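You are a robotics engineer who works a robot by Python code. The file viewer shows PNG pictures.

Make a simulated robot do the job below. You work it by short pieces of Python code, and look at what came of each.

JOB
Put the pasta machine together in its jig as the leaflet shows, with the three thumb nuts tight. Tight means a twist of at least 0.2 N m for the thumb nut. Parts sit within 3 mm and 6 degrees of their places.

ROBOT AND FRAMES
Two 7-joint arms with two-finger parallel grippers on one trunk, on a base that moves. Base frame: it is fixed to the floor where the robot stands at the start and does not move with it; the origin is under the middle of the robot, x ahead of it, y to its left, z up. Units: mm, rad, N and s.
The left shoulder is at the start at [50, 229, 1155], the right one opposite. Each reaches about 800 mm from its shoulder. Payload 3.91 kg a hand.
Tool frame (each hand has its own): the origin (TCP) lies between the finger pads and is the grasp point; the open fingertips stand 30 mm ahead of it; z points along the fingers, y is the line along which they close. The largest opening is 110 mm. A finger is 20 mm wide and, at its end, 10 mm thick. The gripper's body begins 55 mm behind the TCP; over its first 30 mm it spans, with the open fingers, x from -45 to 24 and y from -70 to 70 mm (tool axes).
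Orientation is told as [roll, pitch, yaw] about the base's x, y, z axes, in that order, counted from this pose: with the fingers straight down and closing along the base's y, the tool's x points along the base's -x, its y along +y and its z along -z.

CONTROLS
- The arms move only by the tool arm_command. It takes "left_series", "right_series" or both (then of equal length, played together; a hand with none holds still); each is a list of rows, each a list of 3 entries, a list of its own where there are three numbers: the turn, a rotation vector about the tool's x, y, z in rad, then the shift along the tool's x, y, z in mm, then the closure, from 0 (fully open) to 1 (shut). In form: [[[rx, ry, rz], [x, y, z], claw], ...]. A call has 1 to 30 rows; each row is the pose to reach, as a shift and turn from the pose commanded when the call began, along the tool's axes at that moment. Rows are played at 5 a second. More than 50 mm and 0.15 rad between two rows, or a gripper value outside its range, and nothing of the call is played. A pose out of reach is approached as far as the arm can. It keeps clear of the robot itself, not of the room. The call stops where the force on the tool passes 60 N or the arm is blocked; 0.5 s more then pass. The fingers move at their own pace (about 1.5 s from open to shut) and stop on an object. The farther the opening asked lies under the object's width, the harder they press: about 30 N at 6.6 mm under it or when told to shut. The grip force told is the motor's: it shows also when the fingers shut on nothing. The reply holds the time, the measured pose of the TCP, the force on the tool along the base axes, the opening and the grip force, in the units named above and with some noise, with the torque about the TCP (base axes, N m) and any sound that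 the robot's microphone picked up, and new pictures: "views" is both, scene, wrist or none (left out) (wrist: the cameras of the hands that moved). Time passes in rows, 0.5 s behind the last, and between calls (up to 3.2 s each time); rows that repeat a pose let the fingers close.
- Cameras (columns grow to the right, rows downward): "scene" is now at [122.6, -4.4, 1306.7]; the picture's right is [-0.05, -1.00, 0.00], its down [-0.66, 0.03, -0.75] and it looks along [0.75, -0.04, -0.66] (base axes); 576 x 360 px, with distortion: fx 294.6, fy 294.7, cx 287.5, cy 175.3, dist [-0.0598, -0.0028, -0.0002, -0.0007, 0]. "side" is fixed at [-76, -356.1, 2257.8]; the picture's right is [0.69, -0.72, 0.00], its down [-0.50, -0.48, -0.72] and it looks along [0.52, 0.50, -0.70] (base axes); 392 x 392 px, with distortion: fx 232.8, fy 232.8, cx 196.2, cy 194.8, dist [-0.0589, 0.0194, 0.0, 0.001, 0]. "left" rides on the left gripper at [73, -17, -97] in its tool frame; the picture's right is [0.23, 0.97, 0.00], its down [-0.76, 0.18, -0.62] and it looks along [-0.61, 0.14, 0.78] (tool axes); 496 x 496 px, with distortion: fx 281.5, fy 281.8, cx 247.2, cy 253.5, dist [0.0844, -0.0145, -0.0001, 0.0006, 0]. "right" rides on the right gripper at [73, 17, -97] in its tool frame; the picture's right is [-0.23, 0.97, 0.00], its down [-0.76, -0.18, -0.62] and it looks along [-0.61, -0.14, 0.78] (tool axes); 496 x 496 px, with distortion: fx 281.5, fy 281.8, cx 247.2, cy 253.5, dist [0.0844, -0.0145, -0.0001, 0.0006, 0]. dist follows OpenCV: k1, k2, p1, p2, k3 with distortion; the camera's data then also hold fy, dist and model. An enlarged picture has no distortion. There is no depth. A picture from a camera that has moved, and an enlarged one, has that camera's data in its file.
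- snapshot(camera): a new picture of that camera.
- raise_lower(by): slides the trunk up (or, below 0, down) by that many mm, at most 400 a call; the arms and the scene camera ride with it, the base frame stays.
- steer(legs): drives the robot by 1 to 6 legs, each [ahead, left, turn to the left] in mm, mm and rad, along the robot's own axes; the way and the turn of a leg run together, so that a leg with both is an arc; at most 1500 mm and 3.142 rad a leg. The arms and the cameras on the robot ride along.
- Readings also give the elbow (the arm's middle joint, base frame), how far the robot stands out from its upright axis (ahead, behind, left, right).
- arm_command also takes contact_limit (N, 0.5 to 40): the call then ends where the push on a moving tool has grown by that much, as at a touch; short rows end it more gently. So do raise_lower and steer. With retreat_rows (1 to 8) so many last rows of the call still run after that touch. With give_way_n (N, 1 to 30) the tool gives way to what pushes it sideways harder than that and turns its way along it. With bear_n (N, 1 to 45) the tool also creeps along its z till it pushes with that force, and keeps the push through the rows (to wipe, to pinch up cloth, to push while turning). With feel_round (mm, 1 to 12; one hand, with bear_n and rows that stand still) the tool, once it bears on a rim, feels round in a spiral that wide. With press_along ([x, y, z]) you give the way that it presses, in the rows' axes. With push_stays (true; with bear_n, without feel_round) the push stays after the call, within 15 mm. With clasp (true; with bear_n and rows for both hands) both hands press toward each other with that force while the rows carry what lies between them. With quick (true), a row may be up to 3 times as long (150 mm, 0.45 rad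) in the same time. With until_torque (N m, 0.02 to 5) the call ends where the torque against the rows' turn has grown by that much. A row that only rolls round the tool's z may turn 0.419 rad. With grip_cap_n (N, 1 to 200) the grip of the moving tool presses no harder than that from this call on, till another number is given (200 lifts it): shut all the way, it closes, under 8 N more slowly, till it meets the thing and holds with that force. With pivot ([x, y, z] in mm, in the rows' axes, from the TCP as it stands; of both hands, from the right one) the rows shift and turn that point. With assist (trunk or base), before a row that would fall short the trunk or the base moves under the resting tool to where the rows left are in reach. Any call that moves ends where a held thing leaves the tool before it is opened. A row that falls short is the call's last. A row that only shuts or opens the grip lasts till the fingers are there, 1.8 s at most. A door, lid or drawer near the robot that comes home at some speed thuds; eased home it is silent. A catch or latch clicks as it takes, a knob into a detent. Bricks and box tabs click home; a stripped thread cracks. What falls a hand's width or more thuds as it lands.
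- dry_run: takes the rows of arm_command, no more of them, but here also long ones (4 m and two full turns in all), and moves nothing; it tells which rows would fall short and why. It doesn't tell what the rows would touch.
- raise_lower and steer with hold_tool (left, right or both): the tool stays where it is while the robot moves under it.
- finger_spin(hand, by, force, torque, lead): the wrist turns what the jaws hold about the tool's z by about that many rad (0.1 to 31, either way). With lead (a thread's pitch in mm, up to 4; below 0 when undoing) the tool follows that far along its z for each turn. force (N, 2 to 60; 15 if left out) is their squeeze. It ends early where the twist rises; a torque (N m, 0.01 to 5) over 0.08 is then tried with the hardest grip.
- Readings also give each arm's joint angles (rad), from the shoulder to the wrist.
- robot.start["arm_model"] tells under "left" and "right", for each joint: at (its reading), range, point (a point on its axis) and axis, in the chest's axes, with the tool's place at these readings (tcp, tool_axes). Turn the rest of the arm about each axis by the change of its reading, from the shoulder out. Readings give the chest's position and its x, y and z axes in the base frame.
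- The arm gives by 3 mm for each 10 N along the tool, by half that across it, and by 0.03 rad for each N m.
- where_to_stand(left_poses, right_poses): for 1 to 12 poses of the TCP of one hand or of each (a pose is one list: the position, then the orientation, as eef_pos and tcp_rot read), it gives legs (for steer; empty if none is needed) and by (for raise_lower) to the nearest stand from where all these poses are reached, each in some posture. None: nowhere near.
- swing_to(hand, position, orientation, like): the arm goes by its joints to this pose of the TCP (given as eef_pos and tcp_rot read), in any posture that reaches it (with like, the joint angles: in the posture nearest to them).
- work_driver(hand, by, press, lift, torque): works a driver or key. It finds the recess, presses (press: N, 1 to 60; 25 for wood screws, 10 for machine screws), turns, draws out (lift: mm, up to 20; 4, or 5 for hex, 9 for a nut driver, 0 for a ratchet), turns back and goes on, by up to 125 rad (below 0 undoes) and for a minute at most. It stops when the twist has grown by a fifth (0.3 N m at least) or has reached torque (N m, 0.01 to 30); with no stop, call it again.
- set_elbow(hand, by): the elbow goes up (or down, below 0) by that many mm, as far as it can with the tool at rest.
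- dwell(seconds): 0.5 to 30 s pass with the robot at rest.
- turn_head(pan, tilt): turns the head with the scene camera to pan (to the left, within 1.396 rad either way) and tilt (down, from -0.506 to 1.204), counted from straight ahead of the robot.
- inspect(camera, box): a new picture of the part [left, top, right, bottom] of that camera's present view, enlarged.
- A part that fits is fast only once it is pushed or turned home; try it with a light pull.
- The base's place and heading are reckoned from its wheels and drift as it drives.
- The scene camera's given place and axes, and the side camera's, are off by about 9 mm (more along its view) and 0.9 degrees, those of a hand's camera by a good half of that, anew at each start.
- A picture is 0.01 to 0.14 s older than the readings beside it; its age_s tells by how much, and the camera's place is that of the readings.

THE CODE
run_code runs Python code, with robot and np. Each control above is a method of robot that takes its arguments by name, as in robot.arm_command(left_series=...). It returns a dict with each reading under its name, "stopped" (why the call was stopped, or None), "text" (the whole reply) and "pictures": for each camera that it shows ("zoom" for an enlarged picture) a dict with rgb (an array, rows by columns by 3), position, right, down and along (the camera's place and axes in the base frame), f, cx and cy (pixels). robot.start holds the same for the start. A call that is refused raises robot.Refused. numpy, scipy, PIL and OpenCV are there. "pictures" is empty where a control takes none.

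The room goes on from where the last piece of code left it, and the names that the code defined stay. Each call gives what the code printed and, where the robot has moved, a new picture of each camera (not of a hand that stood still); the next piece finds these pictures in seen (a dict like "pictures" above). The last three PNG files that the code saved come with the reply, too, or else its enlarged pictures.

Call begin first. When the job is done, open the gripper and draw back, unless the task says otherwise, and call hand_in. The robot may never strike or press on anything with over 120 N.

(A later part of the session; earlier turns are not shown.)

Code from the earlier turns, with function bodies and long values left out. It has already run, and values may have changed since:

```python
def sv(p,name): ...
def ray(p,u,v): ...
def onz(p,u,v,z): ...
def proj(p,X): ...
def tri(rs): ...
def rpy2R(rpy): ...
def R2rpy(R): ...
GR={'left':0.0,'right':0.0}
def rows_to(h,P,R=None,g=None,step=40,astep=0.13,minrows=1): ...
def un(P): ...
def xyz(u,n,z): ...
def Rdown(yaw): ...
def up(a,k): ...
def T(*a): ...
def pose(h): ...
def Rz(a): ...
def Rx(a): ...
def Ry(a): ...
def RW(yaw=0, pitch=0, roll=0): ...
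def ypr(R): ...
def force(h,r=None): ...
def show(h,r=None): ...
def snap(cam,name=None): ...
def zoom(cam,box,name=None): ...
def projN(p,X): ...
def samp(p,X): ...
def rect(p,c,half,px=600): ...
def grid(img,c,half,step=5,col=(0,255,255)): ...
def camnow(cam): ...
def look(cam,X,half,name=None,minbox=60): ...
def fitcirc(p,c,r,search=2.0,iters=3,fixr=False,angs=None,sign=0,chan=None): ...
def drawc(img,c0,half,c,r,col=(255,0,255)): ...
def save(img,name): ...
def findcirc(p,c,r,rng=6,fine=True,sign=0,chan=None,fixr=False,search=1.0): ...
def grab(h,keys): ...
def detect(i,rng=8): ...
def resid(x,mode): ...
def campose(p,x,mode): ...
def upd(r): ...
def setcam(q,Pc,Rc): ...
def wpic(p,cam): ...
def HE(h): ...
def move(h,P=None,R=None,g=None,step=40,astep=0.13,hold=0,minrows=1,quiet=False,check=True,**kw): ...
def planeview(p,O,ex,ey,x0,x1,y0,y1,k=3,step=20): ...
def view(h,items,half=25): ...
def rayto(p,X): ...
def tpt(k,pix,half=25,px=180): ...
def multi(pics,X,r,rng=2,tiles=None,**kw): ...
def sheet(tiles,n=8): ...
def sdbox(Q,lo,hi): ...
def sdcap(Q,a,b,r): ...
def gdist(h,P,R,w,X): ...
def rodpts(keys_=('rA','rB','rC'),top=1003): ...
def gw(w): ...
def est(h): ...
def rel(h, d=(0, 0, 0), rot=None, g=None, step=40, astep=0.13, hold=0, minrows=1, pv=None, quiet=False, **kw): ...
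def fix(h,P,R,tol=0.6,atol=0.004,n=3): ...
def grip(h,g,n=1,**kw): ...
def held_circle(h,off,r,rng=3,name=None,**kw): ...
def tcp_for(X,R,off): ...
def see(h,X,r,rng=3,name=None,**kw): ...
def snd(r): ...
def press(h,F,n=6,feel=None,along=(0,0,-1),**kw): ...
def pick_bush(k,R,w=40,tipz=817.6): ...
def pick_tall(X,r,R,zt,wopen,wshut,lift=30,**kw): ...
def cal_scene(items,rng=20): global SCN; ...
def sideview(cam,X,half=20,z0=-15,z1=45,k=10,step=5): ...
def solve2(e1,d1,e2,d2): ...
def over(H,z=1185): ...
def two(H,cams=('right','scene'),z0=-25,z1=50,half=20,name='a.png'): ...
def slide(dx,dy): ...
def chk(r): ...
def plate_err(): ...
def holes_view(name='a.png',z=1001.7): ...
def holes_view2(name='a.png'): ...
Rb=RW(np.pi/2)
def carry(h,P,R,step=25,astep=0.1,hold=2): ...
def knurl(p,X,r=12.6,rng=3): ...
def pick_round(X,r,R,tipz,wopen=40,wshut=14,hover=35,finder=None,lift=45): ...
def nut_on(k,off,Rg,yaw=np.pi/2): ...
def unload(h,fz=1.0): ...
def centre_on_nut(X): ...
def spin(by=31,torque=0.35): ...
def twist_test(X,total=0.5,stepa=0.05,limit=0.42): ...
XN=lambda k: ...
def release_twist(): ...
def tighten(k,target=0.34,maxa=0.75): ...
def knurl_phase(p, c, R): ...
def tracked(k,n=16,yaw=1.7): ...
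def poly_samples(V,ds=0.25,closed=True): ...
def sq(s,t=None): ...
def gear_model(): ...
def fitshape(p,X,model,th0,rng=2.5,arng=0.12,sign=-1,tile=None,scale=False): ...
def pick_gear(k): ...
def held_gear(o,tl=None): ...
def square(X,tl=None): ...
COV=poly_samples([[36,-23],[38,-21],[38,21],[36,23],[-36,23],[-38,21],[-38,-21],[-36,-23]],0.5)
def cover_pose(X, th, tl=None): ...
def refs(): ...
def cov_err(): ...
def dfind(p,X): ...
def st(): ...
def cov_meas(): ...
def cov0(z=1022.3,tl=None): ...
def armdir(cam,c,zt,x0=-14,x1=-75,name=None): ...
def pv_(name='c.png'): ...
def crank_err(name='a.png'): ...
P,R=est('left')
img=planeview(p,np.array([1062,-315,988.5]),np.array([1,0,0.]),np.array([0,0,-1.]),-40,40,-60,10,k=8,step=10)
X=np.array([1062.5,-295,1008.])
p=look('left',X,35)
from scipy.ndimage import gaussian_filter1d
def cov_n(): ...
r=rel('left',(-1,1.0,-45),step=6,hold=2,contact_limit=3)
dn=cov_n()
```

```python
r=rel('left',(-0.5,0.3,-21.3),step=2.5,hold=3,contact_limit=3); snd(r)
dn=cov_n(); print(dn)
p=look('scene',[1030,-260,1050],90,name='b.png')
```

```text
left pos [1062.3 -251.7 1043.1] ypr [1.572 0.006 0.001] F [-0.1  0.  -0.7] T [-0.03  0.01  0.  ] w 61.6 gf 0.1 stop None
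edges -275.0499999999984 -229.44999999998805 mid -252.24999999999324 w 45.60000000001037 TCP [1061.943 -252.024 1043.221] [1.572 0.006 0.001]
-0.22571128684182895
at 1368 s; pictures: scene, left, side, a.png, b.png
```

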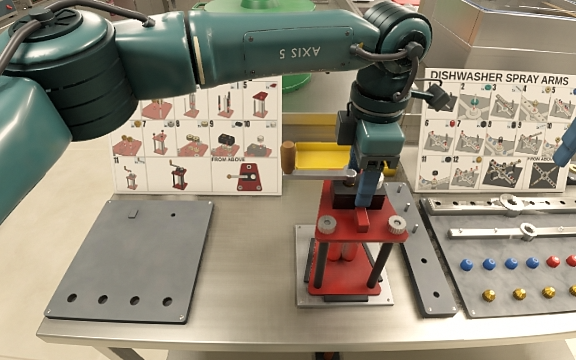

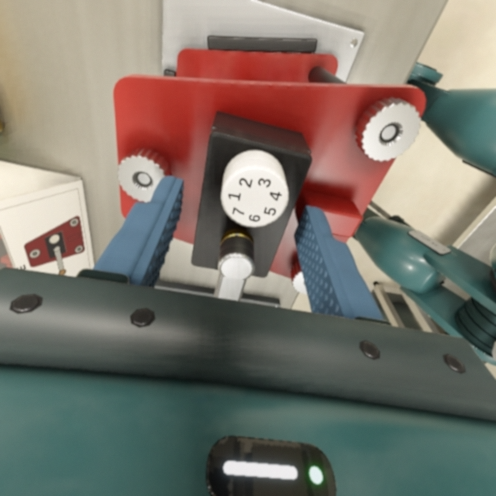

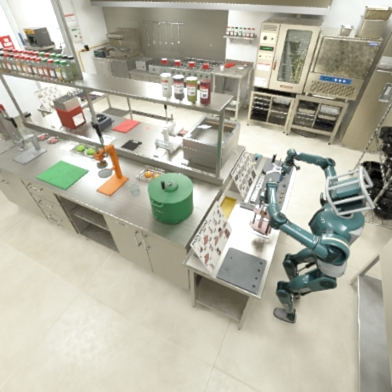

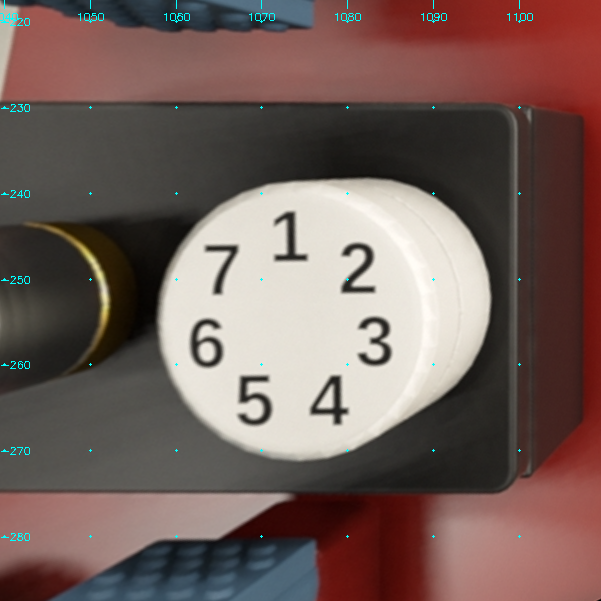

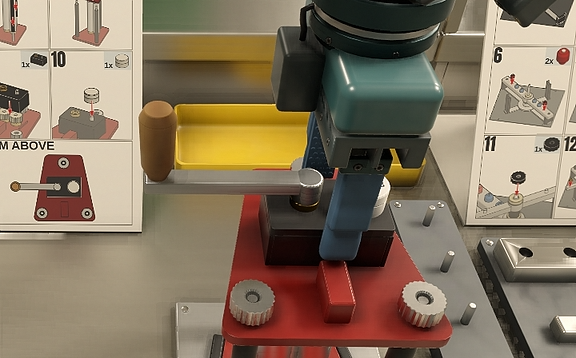

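```python
r=rel('left',(0,-0.4,0),hold=2); snd(r)
r=grip('left',gw(37),3); snd(r)
tl=[]; st()
r=press('left',10,8); snd(r)
st()
unload('left',1.0); unload('left',1.0); st()
```

```text
left pos [1062.3 -251.7 1043.2] ypr [1.572 0.006 0.001] F [0.  0.4 0. ] T [-0.01  0.03  0.02] w 61.6 gf 0.0 stop None
left pos [1062.7 -253.4 1043.6] ypr [1.572 0.006 0.002] F [ 0.5 -2.9 -0.2] T [-0.08 -0.03 -0.02] w 45.4 gf 25.5 stop None
z 1043.6 meanF [-0.2 -2.5  0.6] [1.709, -0.112, -1.632, 1.183, -1.415, 1.559, -0.278]
left pos [1062.7 -253.5 1043.6] ypr [1.572 0.006 0.002] F [-0.2 -0.4  9.7] T [-0.16  0.1  -0.07] w 45.4 gf 25.3 stop None
z 1043.6 meanF [-0.1 -0.4  9.9] [1.707, -0.112, -1.63, 1.182, -1.415, 1.559, -0.279]
mean F [-0.4 -0.5  9.7]
left pos [1062.7 -253.5 1043.6] ypr [1.572 0.006 0.002] F [ 0.8 -0.4  6.2] T [-0.08  0.03 -0.09] w 45.4 gf 25.7 stop None
mean F [-0.  -0.8  5.4]
left pos [1062.7 -253.5 1043.6] ypr [1.572 0.006 0.002] F [-0.3 -1.   1.6] T [-0.07 -0.02 -0.02] w 45.4 gf 25.5 stop None
z 1043.6 meanF [0.2 0.1 2.2] [1.709, -0.112, -1.63, 1.185, -1.415, 1.559, -0.276]
at 1376 s; pictures: scene, left, side, 2349_zoom.png, 2353_zoom.png, 2360_zoom.png
```

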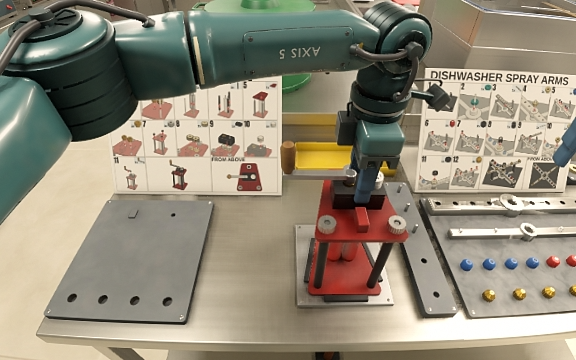

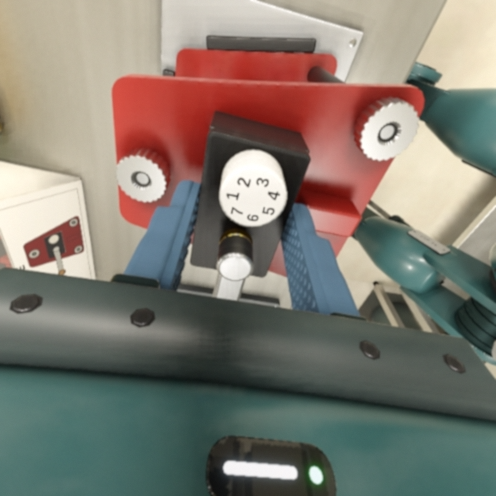

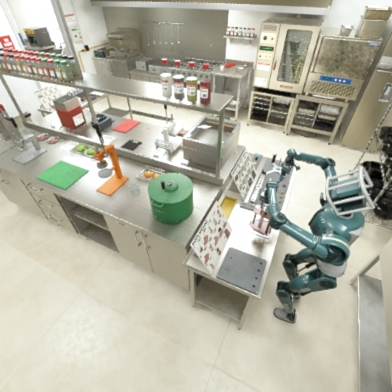

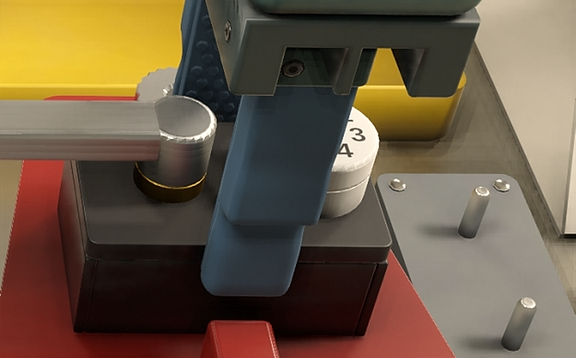

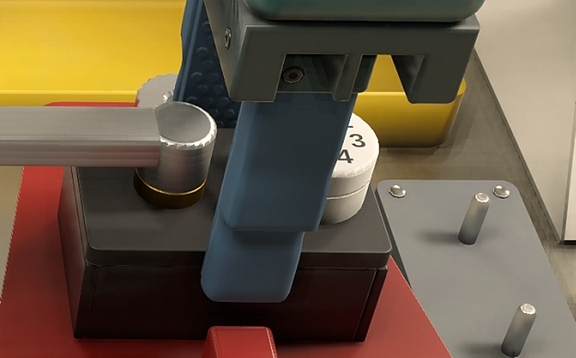

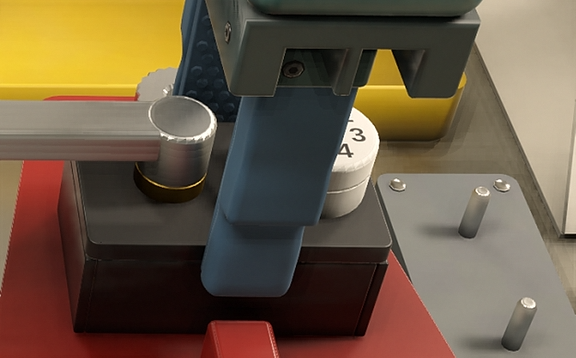

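```python
from PIL import Image
ims=[]
def shot():
    ims.append(robot.inspect(camera='scene',box=[322,168,402,218])['pictures']['zoom']['rgb'])
shot()
for i in range(6):
    r=robot.arm_command(left_series=[[[0,0,0],[0,0,-0.45],GR['left']]]*5); upd(r); snd(r)
    r=robot.dwell(seconds=1.0); upd(r); snd(r)
    f=r['left_mean force']; print(i,r['left_eef_pos'][2],f,r['left_grip_width'],r['left_gripper_force'])
    if f[2]<-2.6: break
shot()
r=press('left',10,8); snd(r)
shot()
unload('left',1.0); unload('left',1.0)
r=robot.dwell(seconds=1.0); upd(r); print(r['left_eef_pos'][2],r['left_mean force'])
Image.fromarray(np.vstack(ims)).save('a.png')
```

```text
0 1043.6 [0.26, 0.45, 2.65] 45.4 25.2
1 1043.6 [-0.12, 0.14, -0.15] 45.4 25.0
2 1043.6 [-0.06, 0.09, -0.13] 45.4 25.5
3 1043.6 [-0.14, 0.32, -0.29] 45.4 25.6
4 1043.6 [-0.18, -0.7, -2.76] 45.4 25.7
left pos [1062.7 -253.5 1043.6] ypr [1.572 0.006 0.002] F [-0.6 -0.1 10. ] T [-0.12  0.14 -0.07] w 45.4 gf 25.2 stop None
mean F [-1.2 -0.8 10. ]
left pos [1062.7 -253.5 1043.6] ypr [1.572 0.006 0.002] F [-0.1 -0.7  3.2] T [-0.09  0.07 -0.05] w 45.4 gf 25.4 stop None
mean F [-0.5 -0.4  3.8]
left pos [1062.7 -253.5 1043.6] ypr [1.572 0.006 0.002] F [-0.6 -0.7  2.3] T [-0.05  0.01 -0.02] w 45.4 gf 25.5 stop None
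1043.6 [-0.42, -0.56, 2.72]
at 1392 s; pictures: scene, side, a.png
```

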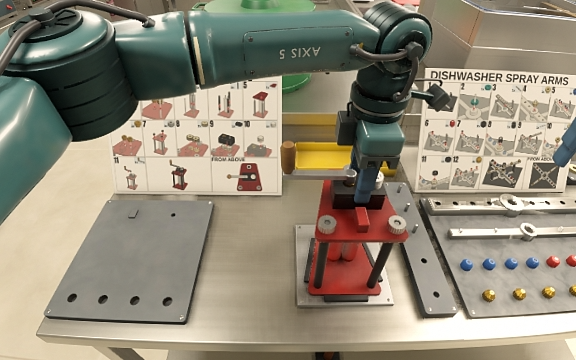

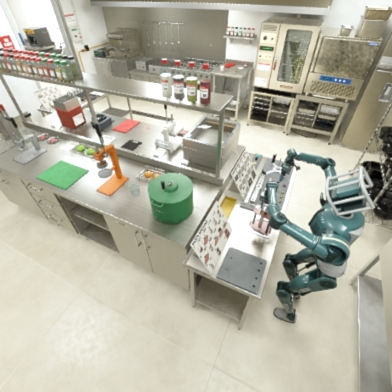

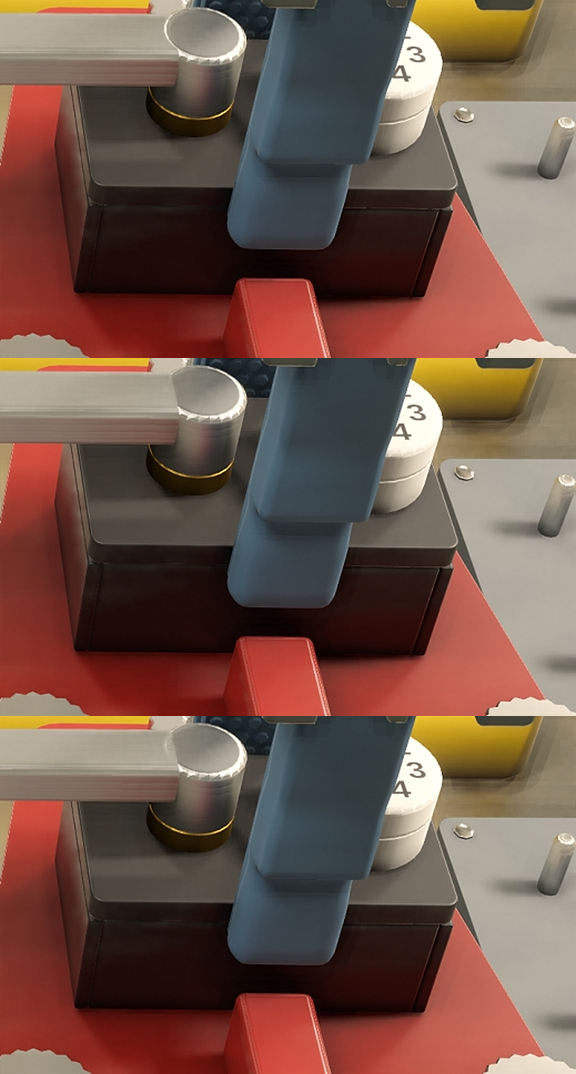

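```python
r=grip('left',gw(62),3); snd(r)
r=rel('left',(0,0,35),step=4,contact_limit=4,hold=1); snd(r)
r=rel('left',(0,0,75),step=15,hold=2); snd(r)
X=np.array([1040,-253,1030.]); p=look('left',X,100)
save(grid(rect(p,np.array([1035,-255,1022.3]),100,800),np.array([1035,-255,1022.3]),100,step=20),'a.png')
print(est('left'))
```

```text
left pos [1063.3 -251.7 1040.6] ypr [1.572 0.006 0.002] F [-0.1 -0.4 -1.2] T [-0.03 -0.    0.  ] w 62.6 gf 0.1 stop None
left pos [1061.7 -252.6 1075.6] ypr [1.572 0.006 0.001] F [0.9 0.5 0. ] T [ 0.04 -0.01 -0.01] w 62.6 gf 0.1 stop None
left pos [1061.2 -251.4 1150.4] ypr [1.572 0.006 0.002] F [-0.5 -0.4 -0.5] T [-0.01 -0.01  0.  ] w 62.6 gf 0.0 stop None
(array([1060.735, -251.981, 1150.725]), array([[ 1.   ,  0.001, -0.006],
       [ 0.001, -1.   , -0.002],
       [-0.006,  0.002, -1.   ]]))
at 1398 s; pictures: scene, left, side, a.png
```

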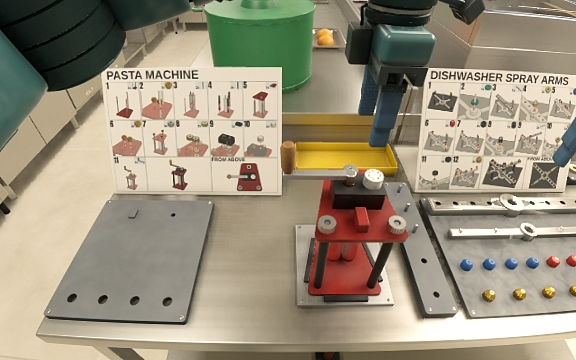

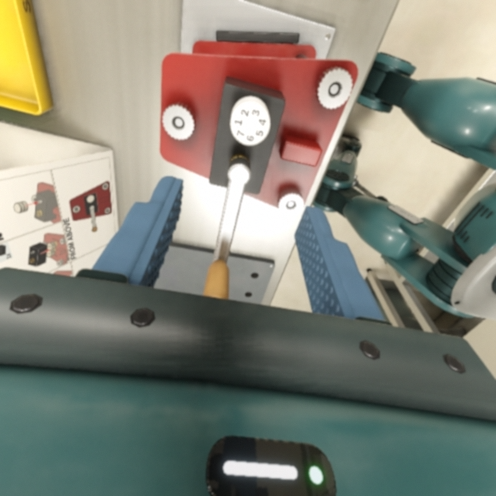

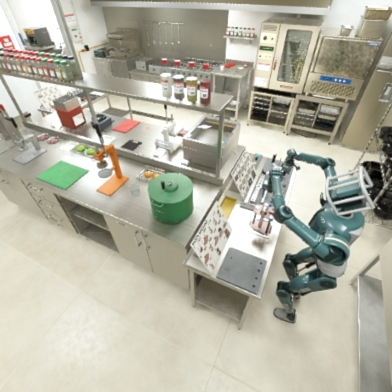

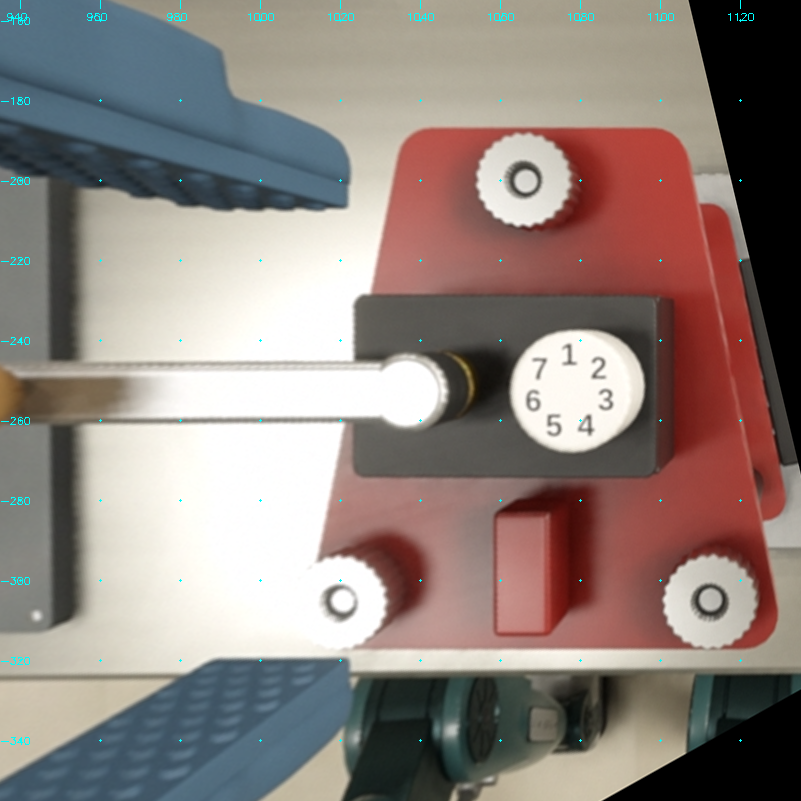

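```python
r=move('left',np.array([1040,-330,1170.]),RW(1.3),step=20); snd(r)
r=move('left',np.array([860,-340,1170.]),RW(0.9),step=30); snd(r)
r=move('left',np.array([700,-340,1150.]),RW(0.7),g=0,step=30,hold=4); snd(r)
r=robot.dwell(seconds=3); upd(r); snd(r)
from PIL import Image
a=robot.inspect(camera='scene',box=[240,135,450,315])['pictures']['zoom']['rgb']; Image.fromarray(a).save('a1.png')
a=robot.inspect(camera='scene',box=[295,215,415,310])['pictures']['zoom']['rgb']; Image.fromarray(a).save('a2.png')
a=robot.inspect(camera='scene',box=[95,62,290,198])['pictures']['zoom']['rgb']; Image.fromarray(a).save('a3.png')
print(r['left_grip_width'],r['right_grip_width'],pose('left')[0],pose('right')[0])
```

```text
left pos [1039.8 -330.3 1170.3] ypr [ 1.295  0.    -0.002] F [-0.1  0.3 -0.2] T [ 0.01  0.01 -0.05] w 62.6 gf 0.0 stop None
left pos [ 860.9 -342.9 1170.1] ypr [ 0.9    0.001 -0.003] F [ 0.8 -0.2  0.7] T [-0.    0.02 -0.02] w 62.6 gf 0.1 stop None
left pos [ 700.7 -341.  1150.3] ypr [ 0.703 -0.003  0.001] F [ 0.3  0.1 -1.3] T [0.   0.01 0.01] w 109.9 gf 0.0 stop None
109.9 110.1 [ 700.784 -340.94  1150.3  ] [1365.559 -310.653 1130.3  ]
at 1407 s; pictures: scene, left, side, a1.png, a2.png, a3.png
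```

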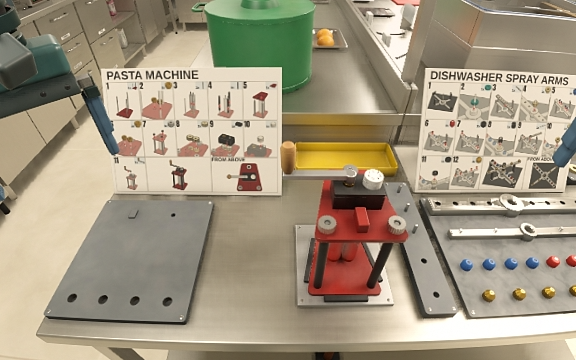

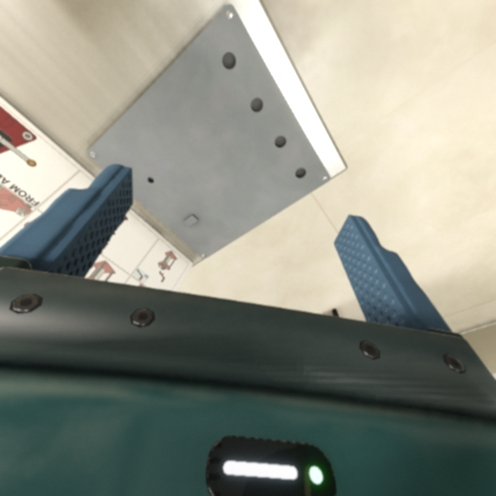

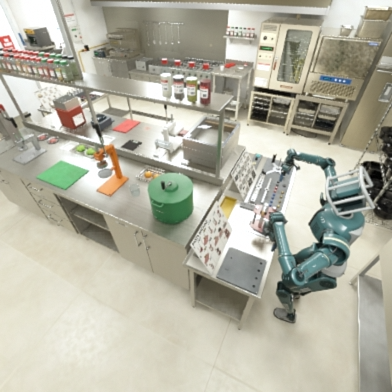

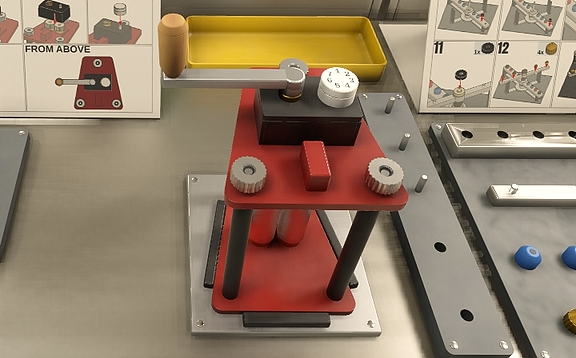

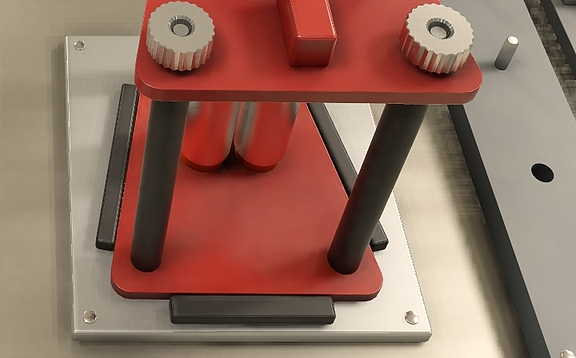

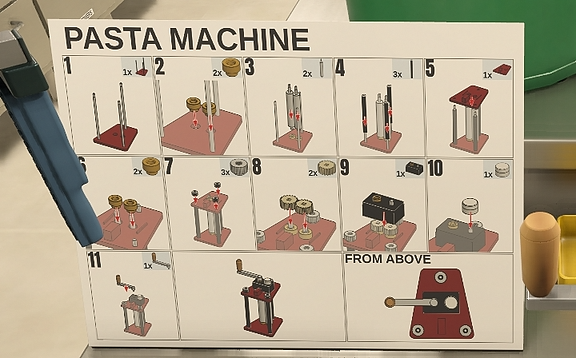

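Request:
hand_in()

```text
Handed in.
```

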